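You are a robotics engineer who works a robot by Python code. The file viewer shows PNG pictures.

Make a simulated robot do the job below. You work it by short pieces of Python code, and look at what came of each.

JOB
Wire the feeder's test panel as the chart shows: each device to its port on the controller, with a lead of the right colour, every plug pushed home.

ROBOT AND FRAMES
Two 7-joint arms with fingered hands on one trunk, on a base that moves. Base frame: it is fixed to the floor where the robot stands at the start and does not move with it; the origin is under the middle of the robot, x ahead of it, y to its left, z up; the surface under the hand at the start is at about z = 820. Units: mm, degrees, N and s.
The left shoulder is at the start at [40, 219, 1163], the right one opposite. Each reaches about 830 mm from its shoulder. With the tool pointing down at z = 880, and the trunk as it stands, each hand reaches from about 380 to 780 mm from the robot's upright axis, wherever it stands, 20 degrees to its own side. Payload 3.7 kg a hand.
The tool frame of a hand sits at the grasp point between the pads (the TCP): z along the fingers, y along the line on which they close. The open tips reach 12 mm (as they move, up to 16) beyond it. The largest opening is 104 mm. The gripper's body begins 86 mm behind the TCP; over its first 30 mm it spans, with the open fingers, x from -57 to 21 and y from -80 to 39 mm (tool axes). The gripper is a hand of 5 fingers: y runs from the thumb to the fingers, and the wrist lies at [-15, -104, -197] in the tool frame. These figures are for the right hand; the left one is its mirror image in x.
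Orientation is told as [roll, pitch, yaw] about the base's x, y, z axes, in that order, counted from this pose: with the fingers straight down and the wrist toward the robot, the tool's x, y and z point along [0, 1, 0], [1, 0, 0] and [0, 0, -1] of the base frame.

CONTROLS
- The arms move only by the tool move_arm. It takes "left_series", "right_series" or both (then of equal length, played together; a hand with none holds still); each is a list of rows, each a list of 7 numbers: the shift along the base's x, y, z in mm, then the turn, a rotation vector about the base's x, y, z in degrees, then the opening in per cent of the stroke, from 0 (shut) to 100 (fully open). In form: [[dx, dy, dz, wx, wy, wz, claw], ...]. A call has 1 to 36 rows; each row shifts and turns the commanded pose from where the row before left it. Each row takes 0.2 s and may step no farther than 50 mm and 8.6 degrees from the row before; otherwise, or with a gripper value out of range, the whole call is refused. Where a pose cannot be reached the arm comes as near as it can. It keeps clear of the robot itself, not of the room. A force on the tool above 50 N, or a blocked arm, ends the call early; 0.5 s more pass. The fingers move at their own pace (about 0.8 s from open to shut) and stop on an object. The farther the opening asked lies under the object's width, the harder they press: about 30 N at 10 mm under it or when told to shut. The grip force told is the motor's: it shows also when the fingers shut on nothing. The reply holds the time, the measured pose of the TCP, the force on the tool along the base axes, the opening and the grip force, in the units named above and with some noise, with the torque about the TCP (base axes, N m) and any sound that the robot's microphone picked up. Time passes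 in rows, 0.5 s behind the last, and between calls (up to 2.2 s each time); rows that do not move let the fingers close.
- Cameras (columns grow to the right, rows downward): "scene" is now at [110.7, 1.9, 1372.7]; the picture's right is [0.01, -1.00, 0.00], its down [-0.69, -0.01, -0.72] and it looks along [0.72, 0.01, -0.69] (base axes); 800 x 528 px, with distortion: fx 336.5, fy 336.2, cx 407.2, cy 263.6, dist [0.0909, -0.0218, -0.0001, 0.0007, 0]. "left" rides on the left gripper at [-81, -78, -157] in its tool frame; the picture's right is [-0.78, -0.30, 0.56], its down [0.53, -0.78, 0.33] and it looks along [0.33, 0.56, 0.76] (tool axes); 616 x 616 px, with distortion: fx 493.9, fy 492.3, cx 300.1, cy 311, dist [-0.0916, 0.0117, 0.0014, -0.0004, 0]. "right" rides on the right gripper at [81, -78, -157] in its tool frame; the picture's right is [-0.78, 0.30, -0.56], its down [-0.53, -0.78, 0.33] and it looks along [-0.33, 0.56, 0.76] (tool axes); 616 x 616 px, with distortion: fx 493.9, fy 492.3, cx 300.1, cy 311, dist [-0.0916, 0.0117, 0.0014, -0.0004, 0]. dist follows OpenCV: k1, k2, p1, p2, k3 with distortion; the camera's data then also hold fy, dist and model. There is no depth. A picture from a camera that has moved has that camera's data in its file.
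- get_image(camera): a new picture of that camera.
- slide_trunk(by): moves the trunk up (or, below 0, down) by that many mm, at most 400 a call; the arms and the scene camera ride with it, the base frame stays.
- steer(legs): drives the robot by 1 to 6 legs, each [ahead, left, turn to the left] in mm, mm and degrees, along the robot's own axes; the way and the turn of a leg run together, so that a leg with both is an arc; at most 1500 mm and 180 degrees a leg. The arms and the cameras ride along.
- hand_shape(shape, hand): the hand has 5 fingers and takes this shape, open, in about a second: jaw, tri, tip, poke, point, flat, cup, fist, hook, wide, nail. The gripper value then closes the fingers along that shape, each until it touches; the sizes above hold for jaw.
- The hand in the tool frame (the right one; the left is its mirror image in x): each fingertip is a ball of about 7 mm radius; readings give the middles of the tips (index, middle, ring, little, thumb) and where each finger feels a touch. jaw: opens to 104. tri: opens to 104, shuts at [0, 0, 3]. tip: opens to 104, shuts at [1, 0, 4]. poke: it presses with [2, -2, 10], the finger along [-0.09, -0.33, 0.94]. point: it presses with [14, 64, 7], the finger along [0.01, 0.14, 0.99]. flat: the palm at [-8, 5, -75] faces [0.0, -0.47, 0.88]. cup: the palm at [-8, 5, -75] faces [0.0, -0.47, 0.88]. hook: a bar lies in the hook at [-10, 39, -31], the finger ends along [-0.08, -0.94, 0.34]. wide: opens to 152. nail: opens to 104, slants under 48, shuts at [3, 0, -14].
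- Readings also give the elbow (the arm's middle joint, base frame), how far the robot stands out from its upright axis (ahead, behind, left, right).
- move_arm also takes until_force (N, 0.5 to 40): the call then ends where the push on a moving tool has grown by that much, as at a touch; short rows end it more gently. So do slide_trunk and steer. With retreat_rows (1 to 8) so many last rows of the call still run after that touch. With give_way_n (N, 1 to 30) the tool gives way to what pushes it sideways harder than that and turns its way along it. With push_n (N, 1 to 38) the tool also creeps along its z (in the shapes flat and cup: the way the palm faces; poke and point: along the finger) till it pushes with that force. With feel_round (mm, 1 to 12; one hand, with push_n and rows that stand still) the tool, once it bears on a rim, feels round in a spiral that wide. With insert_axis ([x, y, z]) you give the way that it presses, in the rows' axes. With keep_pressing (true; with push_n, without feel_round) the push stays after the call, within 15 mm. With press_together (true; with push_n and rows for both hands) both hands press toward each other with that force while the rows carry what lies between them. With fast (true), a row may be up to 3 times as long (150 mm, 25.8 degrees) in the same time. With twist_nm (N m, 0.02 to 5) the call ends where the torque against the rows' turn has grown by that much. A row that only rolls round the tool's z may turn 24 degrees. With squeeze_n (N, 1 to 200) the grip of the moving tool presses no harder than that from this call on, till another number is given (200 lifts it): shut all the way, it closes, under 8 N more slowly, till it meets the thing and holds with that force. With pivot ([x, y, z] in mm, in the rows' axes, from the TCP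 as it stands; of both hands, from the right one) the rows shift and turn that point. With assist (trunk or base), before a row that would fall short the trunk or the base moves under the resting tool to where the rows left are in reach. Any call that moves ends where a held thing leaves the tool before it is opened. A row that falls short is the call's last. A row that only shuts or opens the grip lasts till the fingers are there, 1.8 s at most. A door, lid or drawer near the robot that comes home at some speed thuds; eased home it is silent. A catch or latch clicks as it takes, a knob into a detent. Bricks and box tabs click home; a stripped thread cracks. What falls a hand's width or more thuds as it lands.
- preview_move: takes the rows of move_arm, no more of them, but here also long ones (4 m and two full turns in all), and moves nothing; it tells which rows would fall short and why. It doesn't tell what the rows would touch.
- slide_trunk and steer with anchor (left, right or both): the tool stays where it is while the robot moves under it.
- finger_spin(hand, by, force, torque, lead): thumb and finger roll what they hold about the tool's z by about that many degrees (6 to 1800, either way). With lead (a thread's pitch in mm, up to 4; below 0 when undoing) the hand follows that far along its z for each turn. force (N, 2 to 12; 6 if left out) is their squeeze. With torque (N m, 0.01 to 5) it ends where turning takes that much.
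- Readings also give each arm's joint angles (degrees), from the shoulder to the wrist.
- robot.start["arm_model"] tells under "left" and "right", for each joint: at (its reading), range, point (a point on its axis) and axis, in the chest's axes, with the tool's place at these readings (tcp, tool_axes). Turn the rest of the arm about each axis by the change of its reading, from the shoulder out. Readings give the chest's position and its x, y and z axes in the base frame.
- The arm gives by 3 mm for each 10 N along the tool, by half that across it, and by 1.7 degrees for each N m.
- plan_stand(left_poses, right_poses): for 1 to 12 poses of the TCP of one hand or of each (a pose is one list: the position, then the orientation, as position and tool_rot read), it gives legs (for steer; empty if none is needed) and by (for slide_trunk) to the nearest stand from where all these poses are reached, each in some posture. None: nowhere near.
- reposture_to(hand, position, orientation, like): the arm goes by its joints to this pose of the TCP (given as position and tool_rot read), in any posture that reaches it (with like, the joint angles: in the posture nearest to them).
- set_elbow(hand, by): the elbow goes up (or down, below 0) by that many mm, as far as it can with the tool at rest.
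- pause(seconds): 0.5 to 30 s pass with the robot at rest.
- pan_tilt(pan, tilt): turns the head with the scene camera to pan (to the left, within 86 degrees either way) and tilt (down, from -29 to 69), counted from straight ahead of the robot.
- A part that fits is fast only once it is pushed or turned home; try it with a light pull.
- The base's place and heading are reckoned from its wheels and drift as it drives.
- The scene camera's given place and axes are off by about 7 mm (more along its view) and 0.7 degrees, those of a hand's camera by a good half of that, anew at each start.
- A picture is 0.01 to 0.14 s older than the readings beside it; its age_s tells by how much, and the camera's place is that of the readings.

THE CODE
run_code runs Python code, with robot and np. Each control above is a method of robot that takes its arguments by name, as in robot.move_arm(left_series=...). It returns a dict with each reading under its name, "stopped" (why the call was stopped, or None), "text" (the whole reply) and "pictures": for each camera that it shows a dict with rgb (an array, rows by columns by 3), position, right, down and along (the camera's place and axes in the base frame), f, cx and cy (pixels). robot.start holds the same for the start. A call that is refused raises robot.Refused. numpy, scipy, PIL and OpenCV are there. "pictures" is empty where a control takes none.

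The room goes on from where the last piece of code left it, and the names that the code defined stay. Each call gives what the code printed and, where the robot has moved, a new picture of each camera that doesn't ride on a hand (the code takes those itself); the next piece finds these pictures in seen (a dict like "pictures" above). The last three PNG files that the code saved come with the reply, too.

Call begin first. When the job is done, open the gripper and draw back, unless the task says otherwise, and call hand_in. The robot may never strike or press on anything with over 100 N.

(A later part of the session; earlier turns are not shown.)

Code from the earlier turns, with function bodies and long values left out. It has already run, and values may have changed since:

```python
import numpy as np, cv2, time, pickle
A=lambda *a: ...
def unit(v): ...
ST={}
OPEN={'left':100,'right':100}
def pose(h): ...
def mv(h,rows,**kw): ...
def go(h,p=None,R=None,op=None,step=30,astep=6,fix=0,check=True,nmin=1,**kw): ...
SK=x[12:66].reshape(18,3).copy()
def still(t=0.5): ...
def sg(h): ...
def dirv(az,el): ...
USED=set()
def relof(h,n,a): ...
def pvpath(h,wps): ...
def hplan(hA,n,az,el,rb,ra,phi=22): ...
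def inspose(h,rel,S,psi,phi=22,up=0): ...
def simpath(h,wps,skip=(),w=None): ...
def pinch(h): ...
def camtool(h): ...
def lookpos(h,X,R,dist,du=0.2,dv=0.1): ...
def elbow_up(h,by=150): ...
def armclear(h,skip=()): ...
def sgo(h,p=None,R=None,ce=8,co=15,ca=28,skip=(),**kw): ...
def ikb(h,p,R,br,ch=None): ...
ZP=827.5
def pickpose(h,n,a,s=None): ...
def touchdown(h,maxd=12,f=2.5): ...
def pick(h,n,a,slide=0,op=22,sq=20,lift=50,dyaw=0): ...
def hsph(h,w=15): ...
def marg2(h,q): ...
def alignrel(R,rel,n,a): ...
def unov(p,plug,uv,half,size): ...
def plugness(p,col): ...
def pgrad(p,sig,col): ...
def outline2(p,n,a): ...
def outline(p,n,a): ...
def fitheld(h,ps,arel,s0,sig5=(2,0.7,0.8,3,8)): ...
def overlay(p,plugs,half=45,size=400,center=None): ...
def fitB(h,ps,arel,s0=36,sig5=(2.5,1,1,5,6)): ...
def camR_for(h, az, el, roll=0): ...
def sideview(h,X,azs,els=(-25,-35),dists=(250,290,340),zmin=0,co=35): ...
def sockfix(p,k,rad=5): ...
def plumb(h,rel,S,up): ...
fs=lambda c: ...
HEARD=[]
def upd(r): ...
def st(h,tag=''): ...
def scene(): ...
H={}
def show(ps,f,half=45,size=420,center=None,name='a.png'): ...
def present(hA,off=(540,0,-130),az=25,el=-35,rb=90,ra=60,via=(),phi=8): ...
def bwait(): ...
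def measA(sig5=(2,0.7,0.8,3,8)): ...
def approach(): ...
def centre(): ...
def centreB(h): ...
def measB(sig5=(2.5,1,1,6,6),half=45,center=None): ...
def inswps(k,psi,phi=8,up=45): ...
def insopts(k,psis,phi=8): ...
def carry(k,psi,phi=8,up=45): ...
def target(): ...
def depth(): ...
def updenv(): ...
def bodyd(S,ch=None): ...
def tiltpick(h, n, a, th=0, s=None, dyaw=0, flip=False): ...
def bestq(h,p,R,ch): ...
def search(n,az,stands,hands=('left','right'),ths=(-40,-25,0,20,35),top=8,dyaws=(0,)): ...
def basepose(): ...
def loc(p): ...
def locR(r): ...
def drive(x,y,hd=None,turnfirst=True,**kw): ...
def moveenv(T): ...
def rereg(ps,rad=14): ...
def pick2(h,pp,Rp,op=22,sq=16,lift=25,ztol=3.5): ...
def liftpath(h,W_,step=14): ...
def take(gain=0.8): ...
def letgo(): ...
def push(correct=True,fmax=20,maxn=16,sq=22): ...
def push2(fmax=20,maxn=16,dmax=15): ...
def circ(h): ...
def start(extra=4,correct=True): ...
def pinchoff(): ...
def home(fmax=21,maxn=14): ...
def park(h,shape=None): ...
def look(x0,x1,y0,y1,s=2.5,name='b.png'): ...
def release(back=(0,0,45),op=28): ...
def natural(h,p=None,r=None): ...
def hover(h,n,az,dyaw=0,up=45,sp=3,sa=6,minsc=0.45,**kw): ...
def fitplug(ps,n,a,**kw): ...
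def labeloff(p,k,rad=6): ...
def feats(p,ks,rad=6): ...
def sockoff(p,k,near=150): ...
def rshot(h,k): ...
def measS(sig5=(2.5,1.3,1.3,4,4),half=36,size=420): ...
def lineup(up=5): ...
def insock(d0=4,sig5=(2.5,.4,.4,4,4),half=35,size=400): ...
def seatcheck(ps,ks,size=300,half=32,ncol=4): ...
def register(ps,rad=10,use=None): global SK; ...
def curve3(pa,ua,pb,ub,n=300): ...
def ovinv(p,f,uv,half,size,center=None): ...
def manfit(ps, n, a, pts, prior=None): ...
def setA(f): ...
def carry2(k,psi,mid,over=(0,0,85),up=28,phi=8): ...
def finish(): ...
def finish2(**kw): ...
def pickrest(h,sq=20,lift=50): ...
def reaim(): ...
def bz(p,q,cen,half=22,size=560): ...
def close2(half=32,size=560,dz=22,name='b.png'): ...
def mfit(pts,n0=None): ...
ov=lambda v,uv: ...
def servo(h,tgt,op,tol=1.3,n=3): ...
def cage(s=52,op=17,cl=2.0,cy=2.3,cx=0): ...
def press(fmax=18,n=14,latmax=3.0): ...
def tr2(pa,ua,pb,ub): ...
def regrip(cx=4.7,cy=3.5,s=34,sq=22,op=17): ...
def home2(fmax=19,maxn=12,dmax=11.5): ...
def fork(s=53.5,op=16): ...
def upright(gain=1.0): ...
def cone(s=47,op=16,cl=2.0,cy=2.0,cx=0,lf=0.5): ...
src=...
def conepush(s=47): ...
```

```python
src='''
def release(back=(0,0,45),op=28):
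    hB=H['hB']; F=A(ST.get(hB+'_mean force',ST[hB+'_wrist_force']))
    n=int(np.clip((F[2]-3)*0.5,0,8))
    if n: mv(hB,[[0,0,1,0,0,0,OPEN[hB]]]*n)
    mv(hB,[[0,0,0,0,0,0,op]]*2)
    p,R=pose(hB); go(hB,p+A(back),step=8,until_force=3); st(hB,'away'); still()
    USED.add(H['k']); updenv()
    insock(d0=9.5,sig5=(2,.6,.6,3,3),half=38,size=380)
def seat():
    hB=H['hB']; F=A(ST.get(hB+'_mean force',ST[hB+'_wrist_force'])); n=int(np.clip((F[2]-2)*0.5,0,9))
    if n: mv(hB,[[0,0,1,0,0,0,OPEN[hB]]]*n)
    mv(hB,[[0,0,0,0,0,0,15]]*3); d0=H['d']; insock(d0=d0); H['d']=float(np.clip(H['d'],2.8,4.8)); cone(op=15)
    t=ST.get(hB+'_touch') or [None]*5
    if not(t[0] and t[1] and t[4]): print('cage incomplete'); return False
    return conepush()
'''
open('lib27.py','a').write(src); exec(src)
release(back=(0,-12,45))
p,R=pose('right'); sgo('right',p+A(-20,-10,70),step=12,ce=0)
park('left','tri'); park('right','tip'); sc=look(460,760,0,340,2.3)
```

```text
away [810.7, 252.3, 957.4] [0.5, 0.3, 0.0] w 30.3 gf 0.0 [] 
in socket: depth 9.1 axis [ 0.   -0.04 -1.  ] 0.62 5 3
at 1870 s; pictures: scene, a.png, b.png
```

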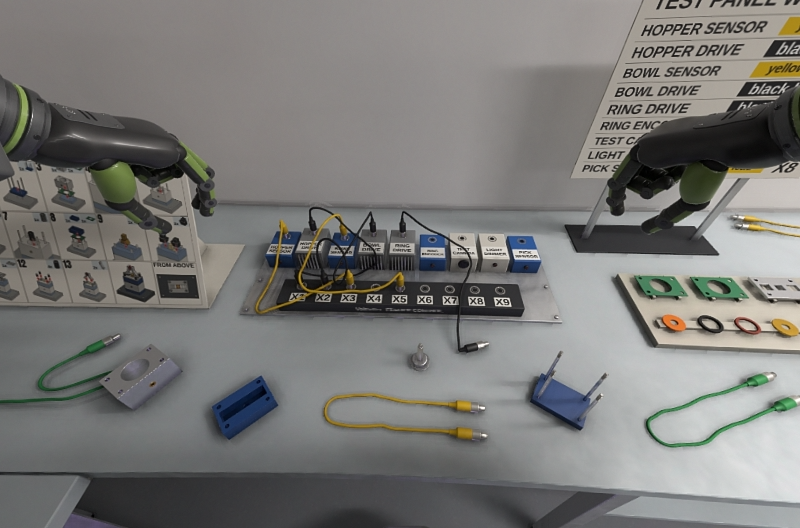

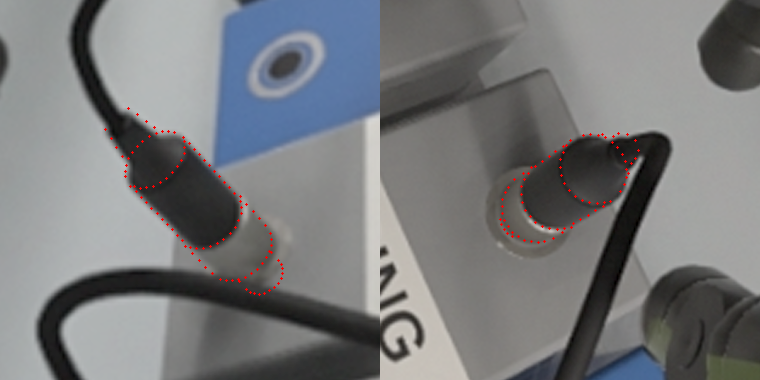

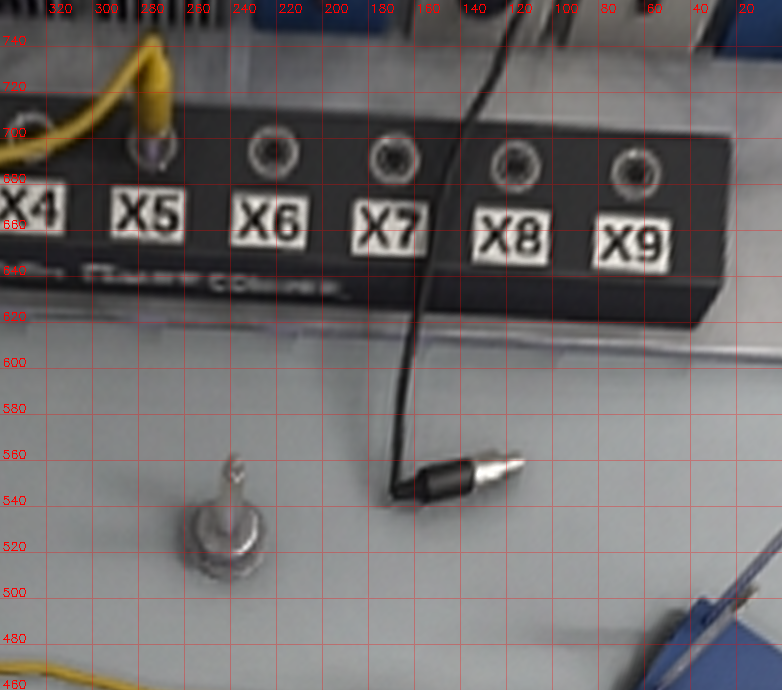

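```python
pp,Rp=pickpose('right',A(559,113,ZP),dirv(-76,0)); w=[(pp+A(0,0,105),Rp),(pp,Rp)]; print(simpath('right',w,skip=('table',),w=23),pvpath('right',w))
PL=hover('right',(559,113),-76); print(armclear('right'))
```

```text
((np.float64(18.58308968934349), 'posts'), (np.float64(39.544190346429545), 'posts'), np.float64(297.45611176561187)) ok
plug [558.22 114.21 827.5 ] [-76.   0.] 0.64
(np.float64(69.95890521166437), 'posts')
at 1875 s; pictures: scene, h.png
```

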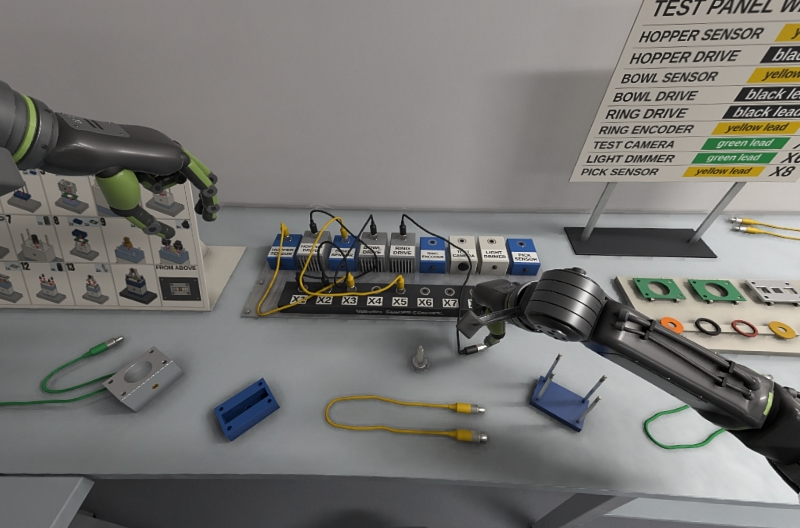

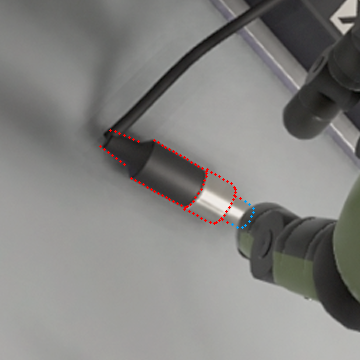

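```python
print(elbow_up('right',70),armclear('right'))
pick('right',*PL,sq=20)
present('right'); approach()
```

```text
74.39999999999986 (np.float64(103.9589775926732), 'posts')
touch True 832.3 [[2.4, 19.5, 11.4], None, None, None, None]
right p [555.7, 133.6, 832.2] rot [-0.3, 0.7, 14.3] F [-0.3, -0.4, 0.1] w 9.9 gf 20.0 q [56, 49, -79, 123, 32, -70, 62] stop None
[[0.8, 7.9, 2.9], None, None, None, [0.0, -5.7, 2.6]]
right p [554.7, 132.1, 882.5] rot [-0.4, 0.6, 14.3] F [0.6, 0.3, 0.5] w 9.9 gf 20.2 q [61, 50, -75, 127, 40, -76, 60] stop None
[[0.3, 7.2, 3.0], None, None, None, [0.5, -6.2, 2.4]]
inA [-18.28   2.03   1.14] [-0.99  0.   -0.11] 0.5 off [ 0.09  0.22 -0.51] inB [-60.35  -1.46  45.53] [0.23 0.05 0.97]
inA [-16.67   2.08   2.96] [-1.    0.03  0.01] 0.39 off [ 0.8   0.47 -0.36] inB [1.55 2.24 1.7 ] [ 0.05 -0.09  1.  ]
at 1899 s; pictures: scene, a.png
```

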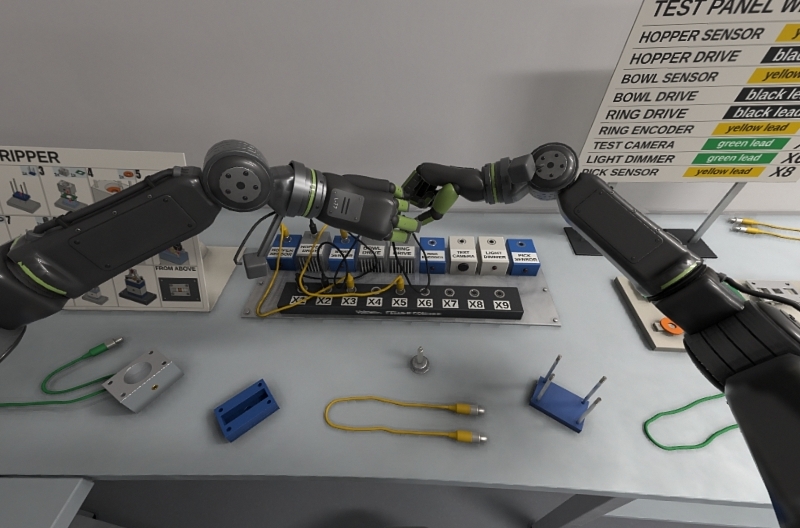

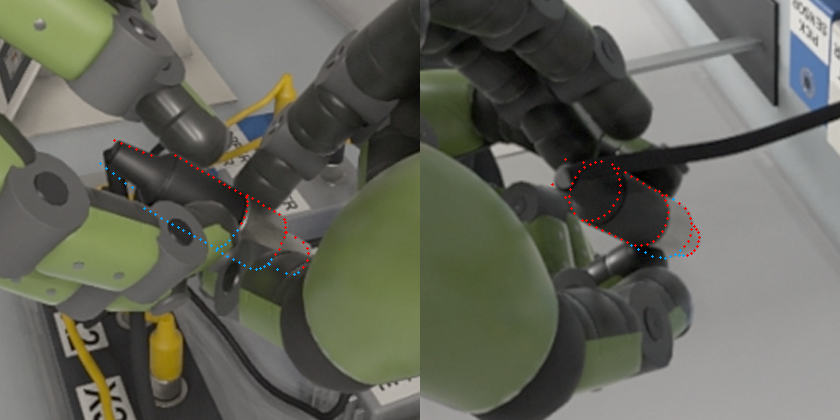

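```python
reaim(); take(); p,R=pose('right'); sgo('right',p+A(-20,-140,0)); insopts(15,[0,20,40])
```

```text
None
inA [-17.24   2.83   3.47] [-1.    0.03  0.02] inB [0.68 0.73 3.  ] [ 0.14 -0.01  0.99]
6% [643.7, 278.1, 1055.8] [2.12, 1.87, 0.59] w 8.9 gf 13.3 [[-6.6, 9.7, 2.5], [3.6, 3.1, 1.5], [-2.0, -5.3, 3.1]] 
    [[-9.0, 12.6, 3.9], [9.7, 2.7, 0.7], [-0.1, -8.8, 2.3]]
2.5% [643.6, 278.1, 1056.0] [1.93, 2.13, 0.46] w 6.3 gf 12.7 [[-6.7, 9.2, 2.8], [4.3, 4.0, 2.0], [-2.8, -4.3, 3.1]] 
    [[-9.0, 12.6, 3.9], [8.8, 2.1, 0.9], [-0.1, -9.1, 2.2]]
Traceback (most recent call last):
  File "code267", line 1, in <module>
    reaim(); take(); p,R=pose('right'); sgo('right',p+A(-20,-140,0)); insopts(15,[0,20,40])
             ~~~~^^
Stop: uneven grip
at 1905 s; pictures: scene
```

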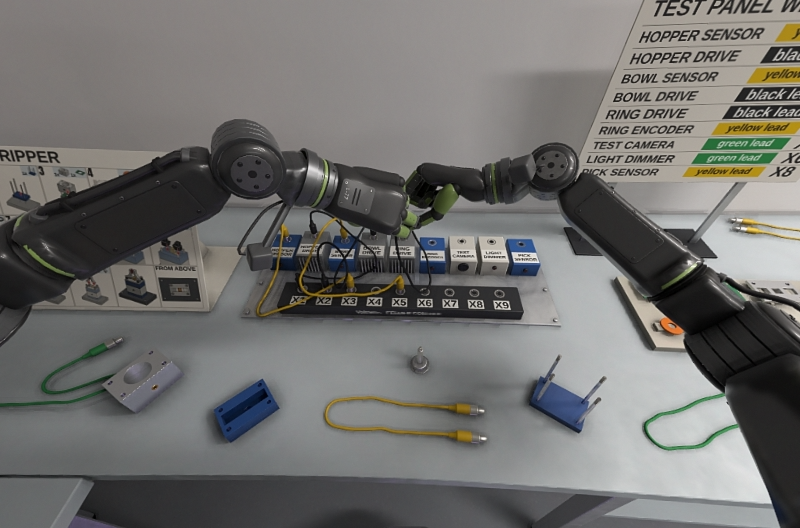

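```python
mv('left',[[0,0,0,0,0,0,22]]*2); H['cB']=A(-3.3+0.8*sg('left'),1.3,3.9); take(gain=1.0); p,R=pose('right'); sgo('right',p+A(-20,-140,0)); insopts(15,[0,20,40])
```

```text
6% [642.1, 276.5, 1052.8] [0.28, 1.3, -0.1] w 9.6 gf 8.3 [[-3.8, 5.3, 2.8], [6.4, 5.3, 3.8], [0.7, -6.7, 2.6]] 
    [[-8.1, 9.9, 2.4], [9.2, 10.7, 3.8], [-0.7, -11.7, 2.9]]
2.5% [642.2, 276.6, 1052.7] [0.8, 2.05, 0.1] w 6.3 gf 14.8 [[-4.9, 4.3, 2.4], [7.0, 7.2, 3.6], [2.2, -6.3, 3.3]] 
    [[-9.3, 7.3, 3.5], [10.6, 10.6, 3.7], [-1.4, -9.1, 2.6]]
alone [642.0, 276.1, 1052.8] [0.1, 0.1, 0.0] w 6.2 gf 10.4 [[-4.0, 6.7, 3.0], [7.6, 6.7, 4.0], [0.6, -5.1, 2.6]] 
    [[-8.4, 7.8, 2.9], [8.4, 10.9, 5.4], [-1.8, -9.7, 3.3]]
inB [ 6.15 -2.67 39.61] [ 0.12 -0.07  0.99] 0.54 off [0.04 0.05 0.12]
0 hand 41 plug13 arm 113 block other 85 ok
20 hand 44 plug13 arm 103 cab other 127 ok
40 hand 46 table arm 84 cab other 151 ok
at 1918 s; pictures: scene, a.png
```

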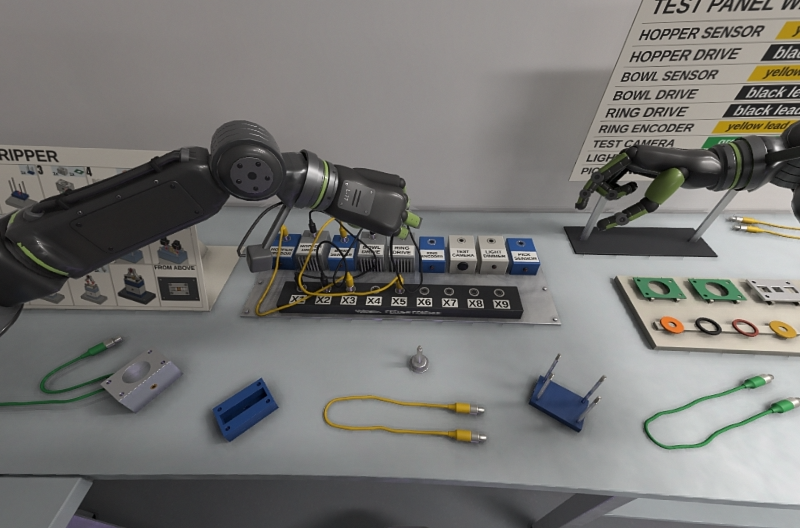

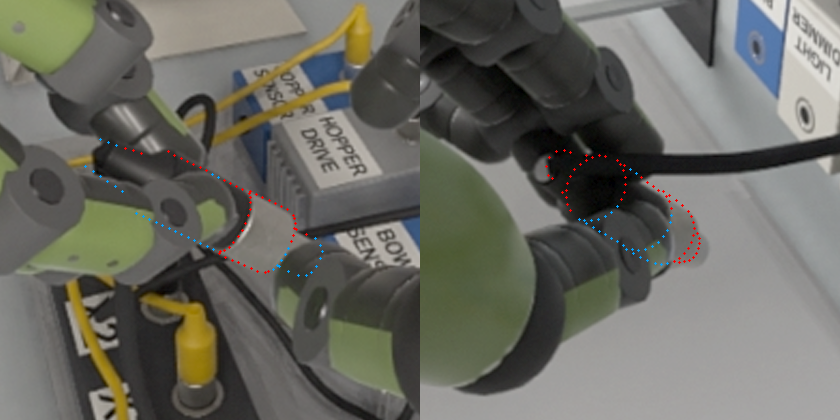

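```python
carry2(15,20,(720,230,1030),over=(40,0,70),up=30)
sideview('right',SK[15]+A(0,0,30),[55,40,70],zmin=925,dists=(290,340,400)); measS(half=70,size=560); print(armclear('right'))
```

```text
ok ((np.float64(75.87347805797442), 'plug13'), (np.float64(134.94253918287527), 'cab'), np.float64(121.06933832330623))
 [667.9, 171.0, 923.6] [-0.2, 0.6, -0.3] w 6.2 gf 10.1 [[-4.5, 5.7, 2.8], [7.1, 6.5, 4.5], [-0.3, -5.1, 3.4]] 
view 290 55 -25 -25
reg [-2.06  0.49] 9 [1.55 0.13] 9 inB [ 3.62 -1.69 39.71] [ 0.03 -0.14  0.99] 0.48 nose-sock [-0.79 -4.66 28.85] axis [-0.09 -0.06 -0.99]
(np.float64(119.24494093176844), 'posts')
at 1929 s; pictures: scene, a.png
```

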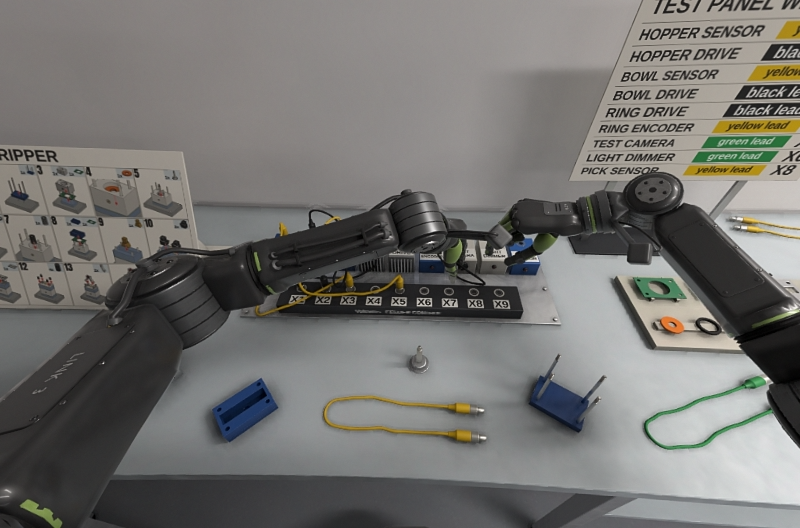

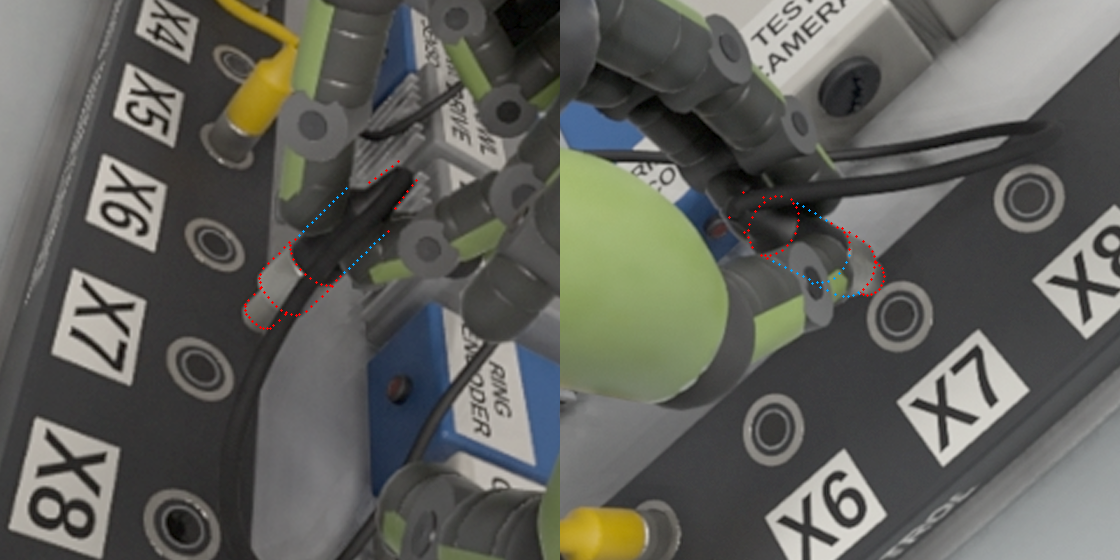

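```python
lineup()
```

```text
reg [-2.06  0.42] 8 [-0.04 -1.09] 9 inB [ 1.97 -1.48 40.15] [-0.02 -0.14  0.99] 0.48 nose-sock [ 0.64 -0.99  5.89] axis [-0.02 -0.04 -1.  ]
 [664.5, 172.5, 901.0] [-0.03, -0.11, 0.23] w 6.2 gf 10.1 [[-4.4, 5.9, 3.2], [7.4, 7.1, 3.2], [-0.1, -4.8, 2.7]]
at 1930 s; pictures: scene, a.png
```

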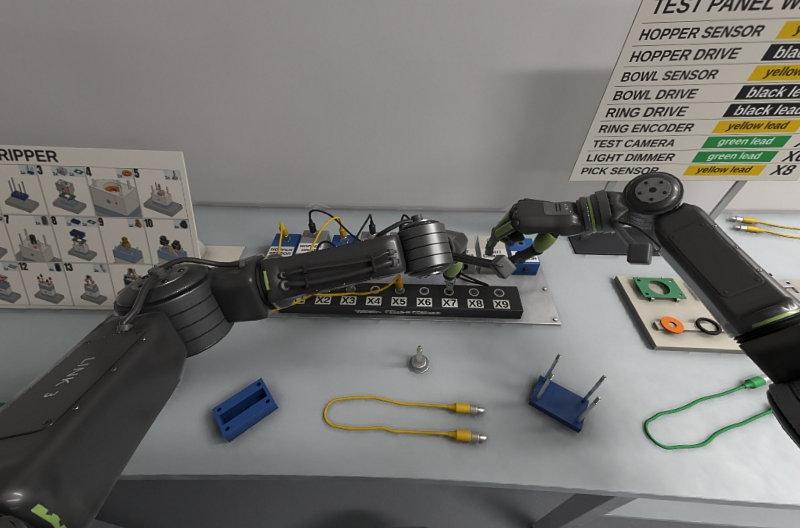

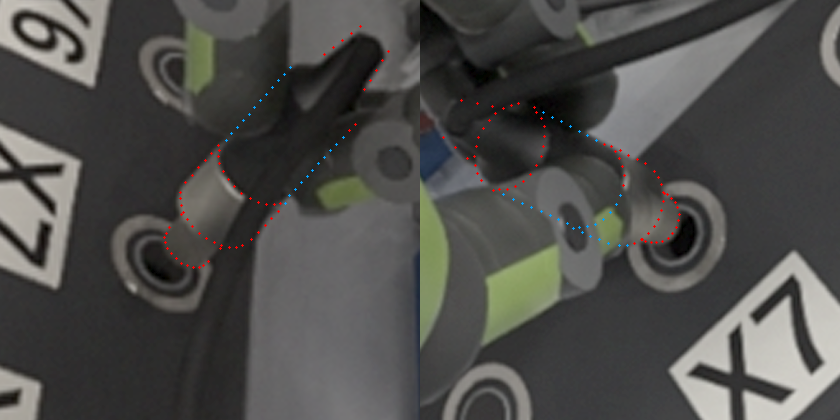

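```python
start()
if H['d']>2.5 and H['ax'][2]<-0.985: ok=seat()
```

```text
1.6:[0.2, 0.2, 1.8] 2.8:[0.2, -0.2, 3.2] 4.2:[-0.2, 0.1, 3.4] 5.5:[-0.1, 0.5, 6.4] 6.7:[-0.8, 0.2, 8.1]
 [665.3, 173.5, 888.4] [-0.78, 0.16, 8.14] w 5.9 gf 10.0 [[-3.9, 6.0, 2.7], [6.9, 7.7, 4.3], [0.2, -4.9, 3.4]] 
in socket: depth 4.2 axis [-0.02 -0.01 -1.  ] 0.46 7 9
in socket: depth 4.3 axis [-0.02 -0.04 -1.  ] 0.49 7 7
placed [666.2, 175.5, 900.5] [0.5, 0.4, 0.0] w 14.9 gf 0.0 [] 
   tgt [665.57 176.28 900.94]
10% [665.6, 175.5, 901.5] [-0.04, -0.31, 0.82] w 12.5 gf 5.1 [[6.1, 7.9, 7.8], [0.4, -3.4, 5.6]] 
    [[-8.0, 11.1, 2.6], [8.5, 11.8, 3.1], [-1.1, -8.9, 2.1]]
6% [665.7, 175.6, 901.5] [0.08, 0.08, 1.93] w 12.5 gf 4.7 [[6.2, 8.1, 8.0], [1.7, -4.0, 5.2]] 
    [[-8.0, 11.1, 2.6], [8.5, 11.8, 3.1], [-1.1, -8.9, 2.1]]
2.0% [665.7, 175.6, 901.5] [-0.11, 0.21, 2.35] w 12.5 gf 4.9 [[5.3, 8.1, 8.9], [1.0, -4.5, 5.1]] 
    [[-8.0, 11.1, 2.6], [8.5, 11.8, 3.1], [-1.1, -8.9, 2.1]]
cage incomplete
at 1945 s; pictures: scene, a.png, b.png
```

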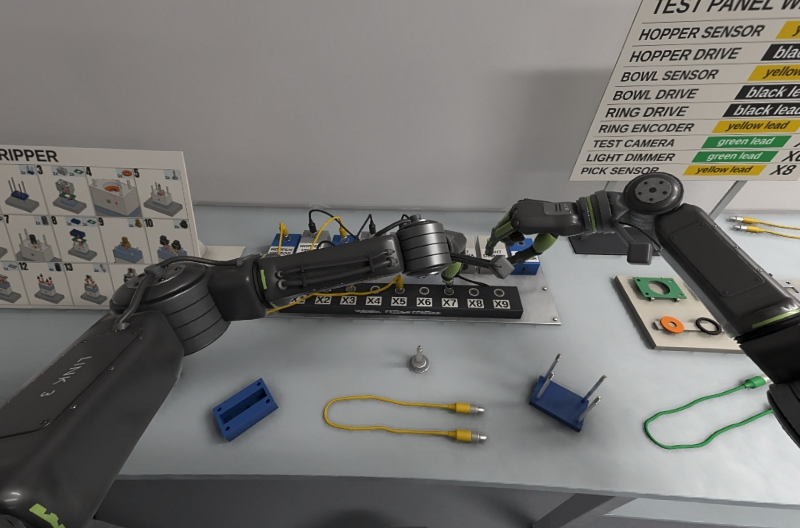

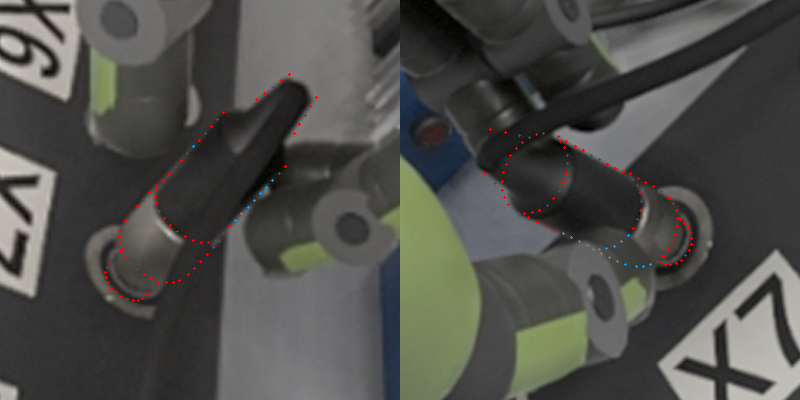

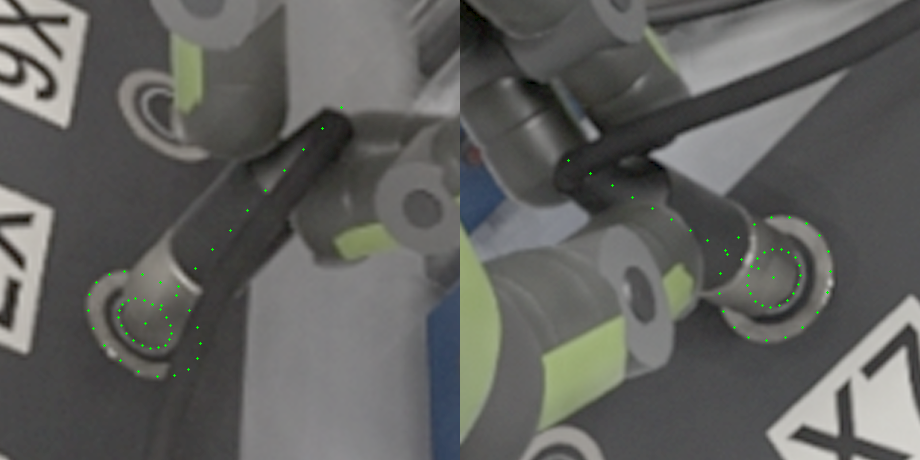

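```python
ok=press(fmax=19,n=16,latmax=2.5); close2(half=36,dz=25,size=460)
if ok: release(back=(-5,12,45))
```

```text
901.2:[-0.2, -0.0, 3.4] 899.6:[0.2, 0.4, 5.6] 899.4:[0.7, 0.9, 6.8] 900.1:[0.8, 0.1, 8.7] 898.6:[1.2, 0.9, 9.4] 898.8:[1.6, 0.6, 9.8] 890.4:[-1.0, -0.5, 3.6] 890.7:[-1.6, -0.6, 4.9] 889.9:[-2.2, -0.1, 6.0] 889.9:[-1.2, 0.8, 7.7] 889.8:[-0.7, -0.6, 9.2] 889.5:[-0.8, -0.4, 12.0] 887.6:[-1.1, 0.2, 14.5] 887.2:[-1.4, 0.5, 15.0] 886.6:[-1.1, 0.6, 15.6] 884.8:[-1.2, -0.0, 16.4]
 [663.1, 174.0, 884.8] [-1.22, -0.01, 16.38] w 7.2 gf 14.6 [[8.1, 10.5, 4.0], [-1.9, -0.4, 2.2]] 
no snap
at 1961 s; pictures: scene, b.png
```

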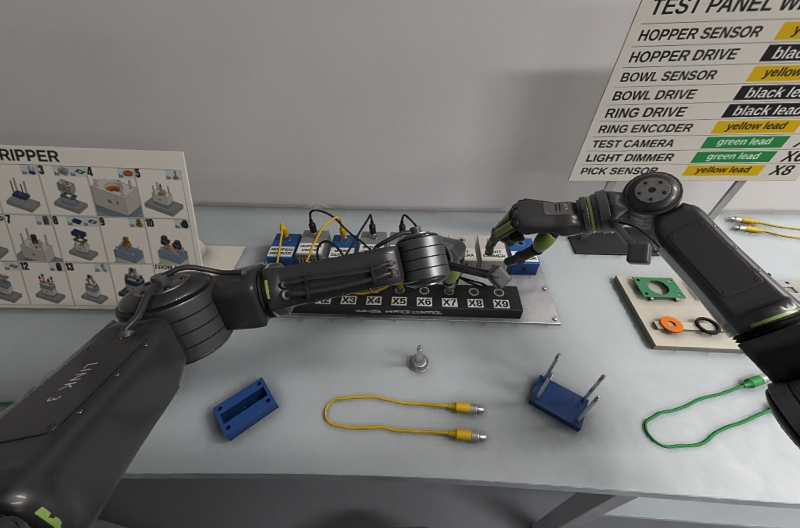

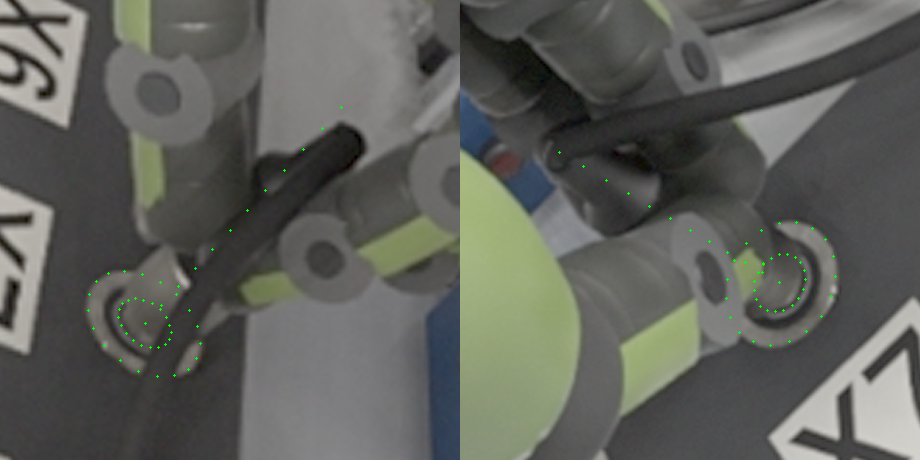

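```python
hB='left'; mv(hB,[[0,0,1.2,0,0,0,OPEN[hB]]]*7); mv(hB,[[0,0,0,0,0,0,15]]*3); still(); insock(d0=4.3); H['d']=float(np.clip(H['d'],3.5,5.5)); cone(op=15,s=48,cx=1.2,cl=1.5)
```

```text
in socket: depth 6.4 axis [-0.03 -0.06 -1.  ] 0.47 7 8
placed [667.7, 178.0, 899.5] [0.3, -0.3, -0.1] w 13.5 gf 0.1 [] 
   tgt [667.58 176.87 900.72]
10% [667.5, 178.0, 899.9] [-0.48, 0.25, 0.2] w 11.9 gf 5.0 [[-6.1, 8.5, 7.0], [-1.0, -3.9, 5.1]] 
    [[-8.6, 11.2, 2.8], [9.0, 11.0, 2.6], [-0.6, -9.8, 1.4]]
6% [668.4, 177.8, 901.4] [-0.59, 0.09, 1.32] w 9.9 gf 5.5 [[-7.0, 7.7, 6.4], [-1.1, -3.6, 5.7]] 
    [[-8.6, 11.2, 2.8], [8.4, 9.6, 2.7], [0.1, -8.9, 2.4]]
1.5% [668.3, 177.8, 901.6] [-0.7, 0.05, 1.99] w 7.4 gf 5.1 [[-6.6, 8.2, 7.1], [-0.5, -2.9, 5.9]] 
    [[-9.7, 10.9, 4.2], [10.0, 8.1, 3.1], [0.0, -7.7, 1.9]]
at 1971 s; pictures: scene, a.png, b.png
```

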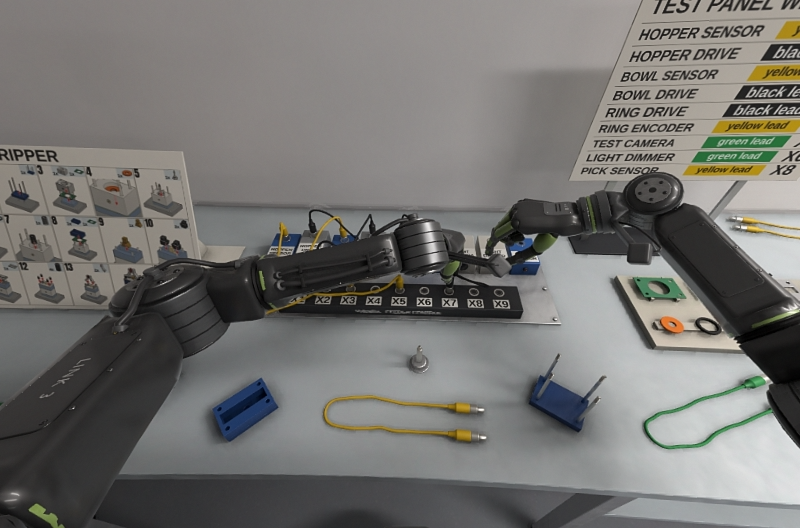

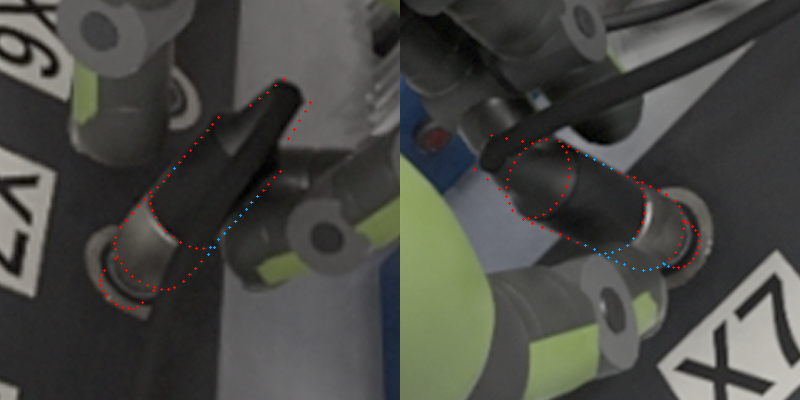

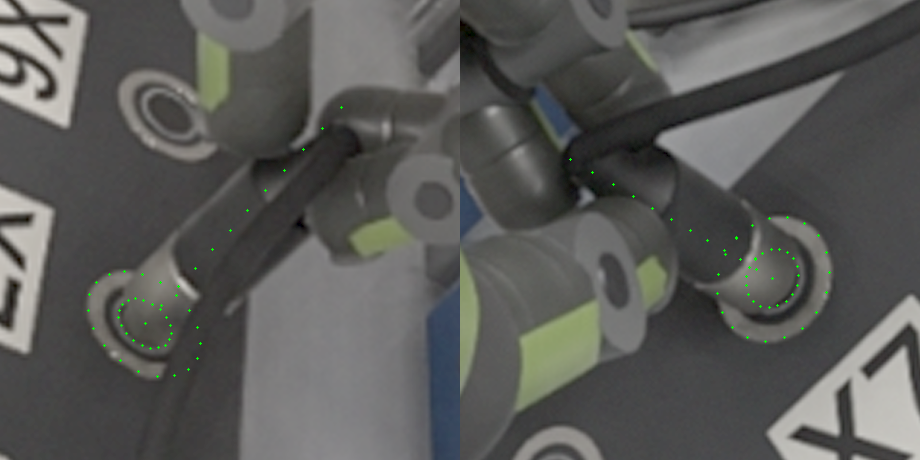

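```python
src='''
def press(fmax=19,n=16,latmax=3.0):
    hB=H['hB']; op=OPEN[hB]; h0=len(HEARD); log=[]; snapped=False; Fp=0
    for i in range(n):
        F=A(ST[hB+'_mean force']); Fp=max(Fp,F[2]); lat=np.clip(F[:2]*0.2*(np.abs(F[:2])>0.7),-.4,.4)
        mv(hB,[[lat[0]/2,lat[1]/2,-0.9,0,0,0,op]]*2+[[0,0,0,0,0,0,op]]*2); F=A(ST.get(hB+'_mean force',ST[hB+'_wrist_force']))
        snapped=any('snap' in str(h[1]) for h in HEARD[h0:]); log.append('%.1f:%s'%(pose(hB)[0][2],F.round(1).tolist()))
        if ST['stopped'] or F[2]>fmax or (snapped and F[2]>14.5) or np.hypot(F[0],F[1])>latmax: break
        if not snapped and F[2]<Fp-4: print('slipped'); break
        if hB+'_mean force' not in ST: still()
    print(' '.join(log)); st(hB); print('SNAP' if snapped else 'no snap'); return snapped
def cagec(h):
    t=ST.get(h+'_touch') or [None]*5; ft=A(ST[h+'_fingertips']); c=[]
    for i in (0,1,4):
        if t[i]: d=unit((A(t[i])-ft[i])[:2]); c.append(A(t[i])[:2]+d*6.3)
    return np.r_[np.mean(c,0),6] if len(c)>1 else A(0,2.5,6)
def conepush():
    hB=H['hB']; op=OPEN[hB]
    for i in range(2):
        p,R=pose(hB); c=cagec(hB); d=(H['S']-p-R@c)[:2]; print('centre',c,'off axis',-d)
        if np.linalg.norm(d)<1.3: break
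        n=int(np.ceil(np.linalg.norm(d)/1.2)); mv(hB,[[*(d/n*(1 if i==0 else 0.7)),0,0,0,0,op]]*n+[[0,0,0,0,0,0,op]]*2)
        if hB+'_mean force' not in ST: still()
    st(hB); ok=press(); print('   ',A(ST[hB+'_fingertips'])[[0,1,4]].tolist()); close2(half=36,dz=25,size=460); return ok
'''
open('lib27.py','a').write(src); exec(src)
ok=conepush()
```

```text
centre [-2.59  2.66  6.  ] off axis [1.6  0.48]
centre [-1.74  3.52  6.  ] off axis [2.61 0.96]
 [666.8, 176.8, 900.7] [0.31, -0.13, 2.99] w 6.2 gf 4.9 [[-6.2, 9.2, 6.1], [-1.1, -2.6, 5.9]] 
900.3:[0.4, -0.2, 5.5] 901.8:[0.3, -0.3, 6.6] 901.1:[0.3, -0.1, 8.8] 899.6:[-0.5, -0.4, 11.3] 899.8:[0.1, 0.1, 13.7] 899.4:[0.0, -0.5, 16.3] 898.7:[-0.4, -0.0, 18.5] 899.6:[-0.9, -0.0, 20.1]
 [665.7, 175.8, 899.6] [-0.91, -0.04, 20.1] w 0.3 gf 8.6 [[-8.2, 10.3, 7.3], [1.6, 0.6, 3.4]] 
no snap
    [[-9.9, 11.0, 5.1], [10.5, 1.0, 1.0], [0.4, -3.5, 1.7]]
at 1982 s; pictures: scene, b.png
```

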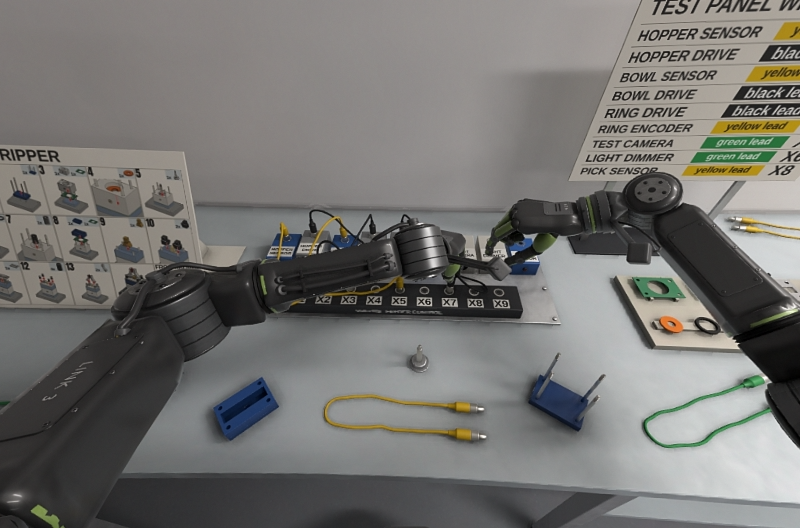

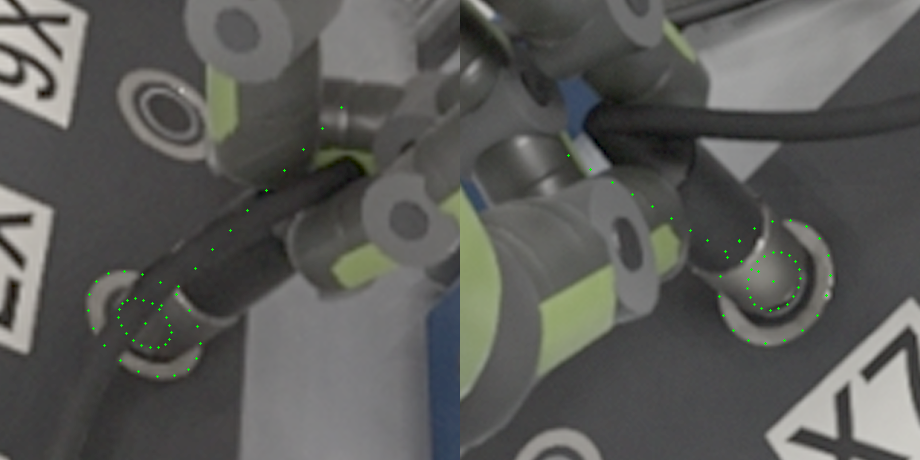

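```python
op=OPEN[hB]; mv(hB,[[0,0,1.2,0,0,0,op]]*7+[[0,0,0,0,0,0,op]]*2); st(hB)
close2(half=36,dz=25,size=460,name='c.png'); 
f=mfit([(0,57,355,166),(1,57,599,121),(1,22.5,727,236),(1,10.5,758,262),(0,22.5,199,296),(1,43.5,655,170)])
```

```text
[664.8, 175.2, 901.1] [0.3, -0.59, 10.24] w 0.1 gf 7.7 [[-8.3, 8.4, 8.1], [-0.7, -0.9, 4.2]] 
res [-0.6  1.   0.   0.6 -0.  -0.6  1.1  0.3  1.3 -1.3 -0.4 -0. ]
nose [ 0.78 -0.29 -8.44] axis [-0.09  0.07 -0.99]
at 1984 s; pictures: scene, c.png, a.png
```

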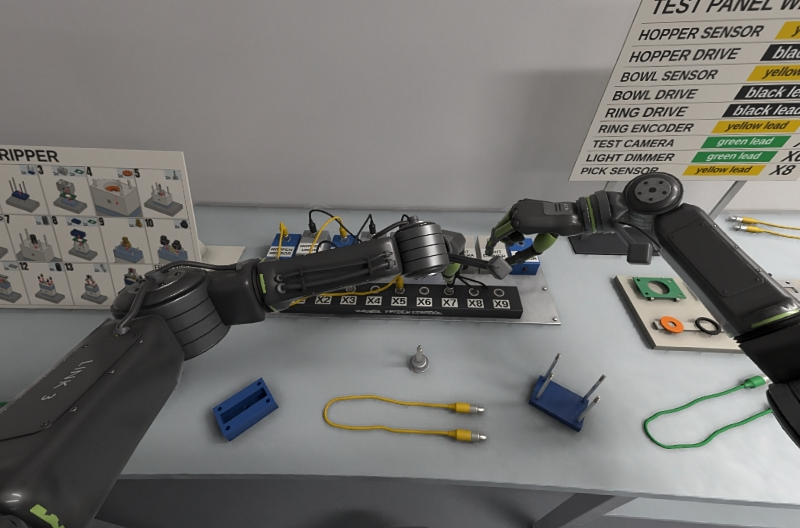

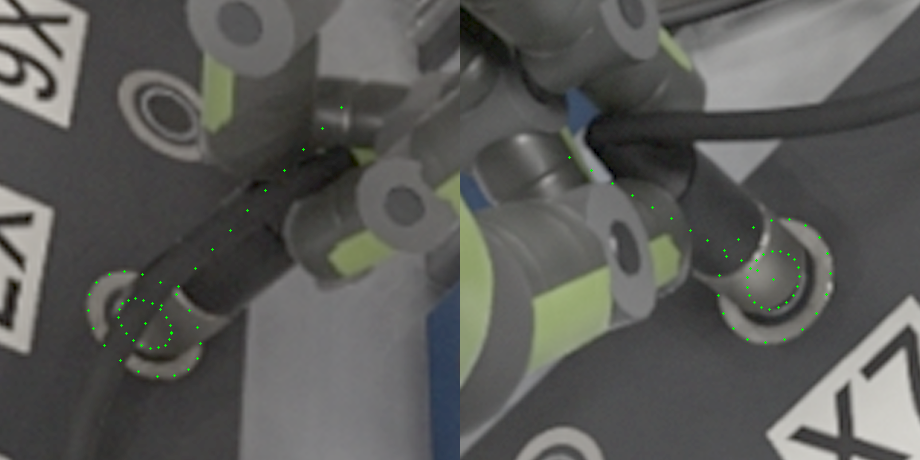

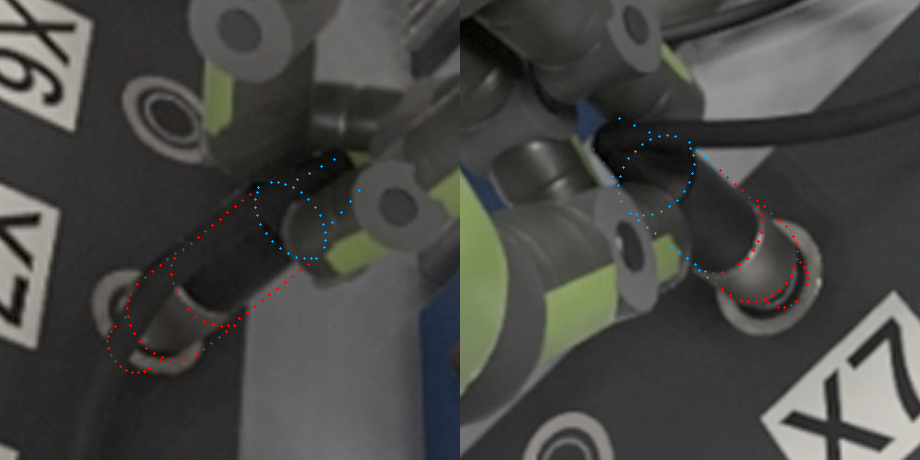

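```python
mv(hB,[[-0.9,0.7,0,0,0,0,op]]*5+[[0,0,0,0,0,0,op]]*2); st(hB); close2(half=36,dz=25,size=460)
```

```text
>> heard snap
 [662.3, 178.3, 899.5] [-0.03, -0.87, 8.62] w 0.1 gf 11.4 [[-8.3, 7.3, 8.0], [0.6, -1.0, 5.2]]
at 1986 s; pictures: scene, b.png
```

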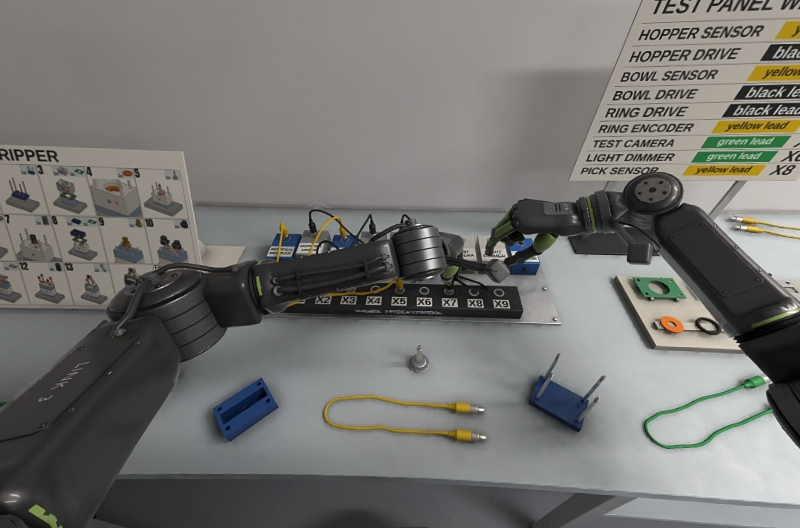

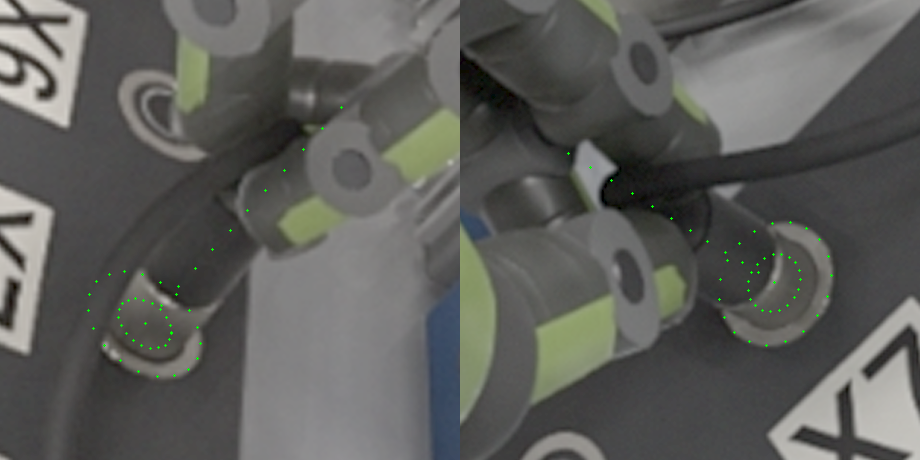

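```python
press(fmax=15,n=6); release(back=(-5,12,45))
```

```text
898.3:[0.2, -0.9, 9.7] 896.0:[-5.6, -1.5, 9.6]
 [658.7, 177.6, 896.0] [-5.55, -1.47, 9.63] w 0.1 gf 24.9 [[-5.9, 6.5, 6.5], [2.1, 2.6, 2.8]] 
no snap
away [657.5, 192.3, 939.6] [0.2, 0.6, 0.0] w 31.8 gf 0.0 [] 
in socket: depth 8.4 axis [-0.04  0.05 -1.  ] 0.59 8 10
at 1994 s; pictures: scene, a.png
```

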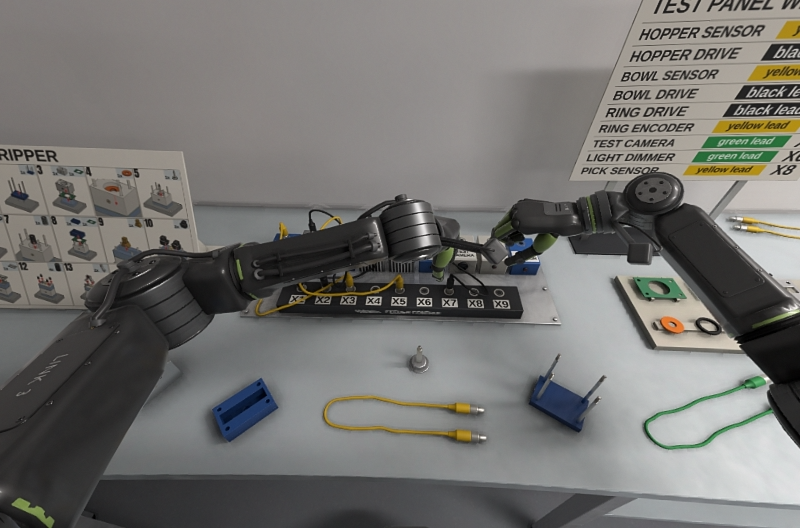

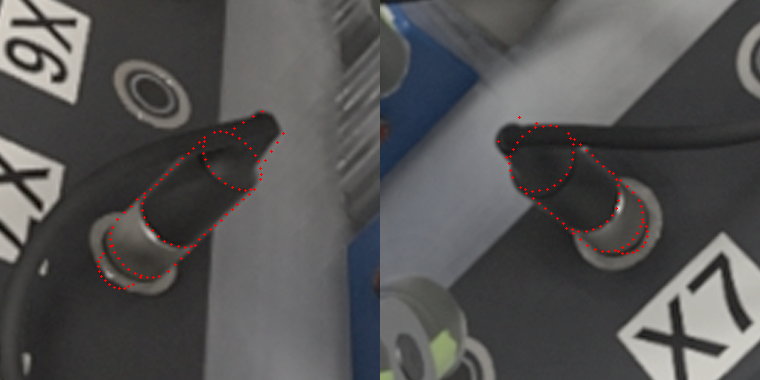

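```python
p,R=pose(hB); tgt=H['S']+A(0,0,62)-R@A(0,2.0,3.5); go(hB,A(tgt[0],tgt[1],p[2]),step=6,op=18); go(hB,tgt-A(0,0,15),step=4,until_force=3); st(hB)
cone(op=18,s=47.5,cx=0.3,cl=3,lf=0.8)
```

```text
[663.9, 176.1, 907.8] [0.1, 0.4, 0.4] w 17.5 gf 0.0 [] 
placed [667.8, 172.3, 897.1] [-1.5, -0.1, -0.5] w 17.5 gf 0.0 [] 
   tgt [667.45 172.95 897.32]
10% [667.7, 172.7, 897.6] [-1.26, 0.51, 0.73] w 12.8 gf 4.9 [[3.5, 8.4, 10.6], [-0.2, -5.2, 5.6]] 
    [[-8.1, 10.1, 2.2], [9.5, 10.7, 3.1], [-1.2, -10.4, 0.9]]
6% [667.7, 172.7, 897.5] [-2.0, 0.69, 1.17] w 12.8 gf 5.0 [[4.5, 7.6, 9.9], [-1.0, -5.4, 5.7]] 
    [[-8.1, 10.1, 2.2], [9.5, 10.7, 3.1], [-1.2, -10.4, 0.9]]
3% [667.7, 172.7, 897.5] [-1.75, 1.0, 1.66] w 12.8 gf 5.2 [[5.6, 8.1, 10.5], [-1.2, -5.0, 6.1]] 
    [[-8.1, 10.1, 2.2], [9.5, 10.7, 3.1], [-1.2, -10.4, 0.9]]
at 2002 s; pictures: scene, b.png
```

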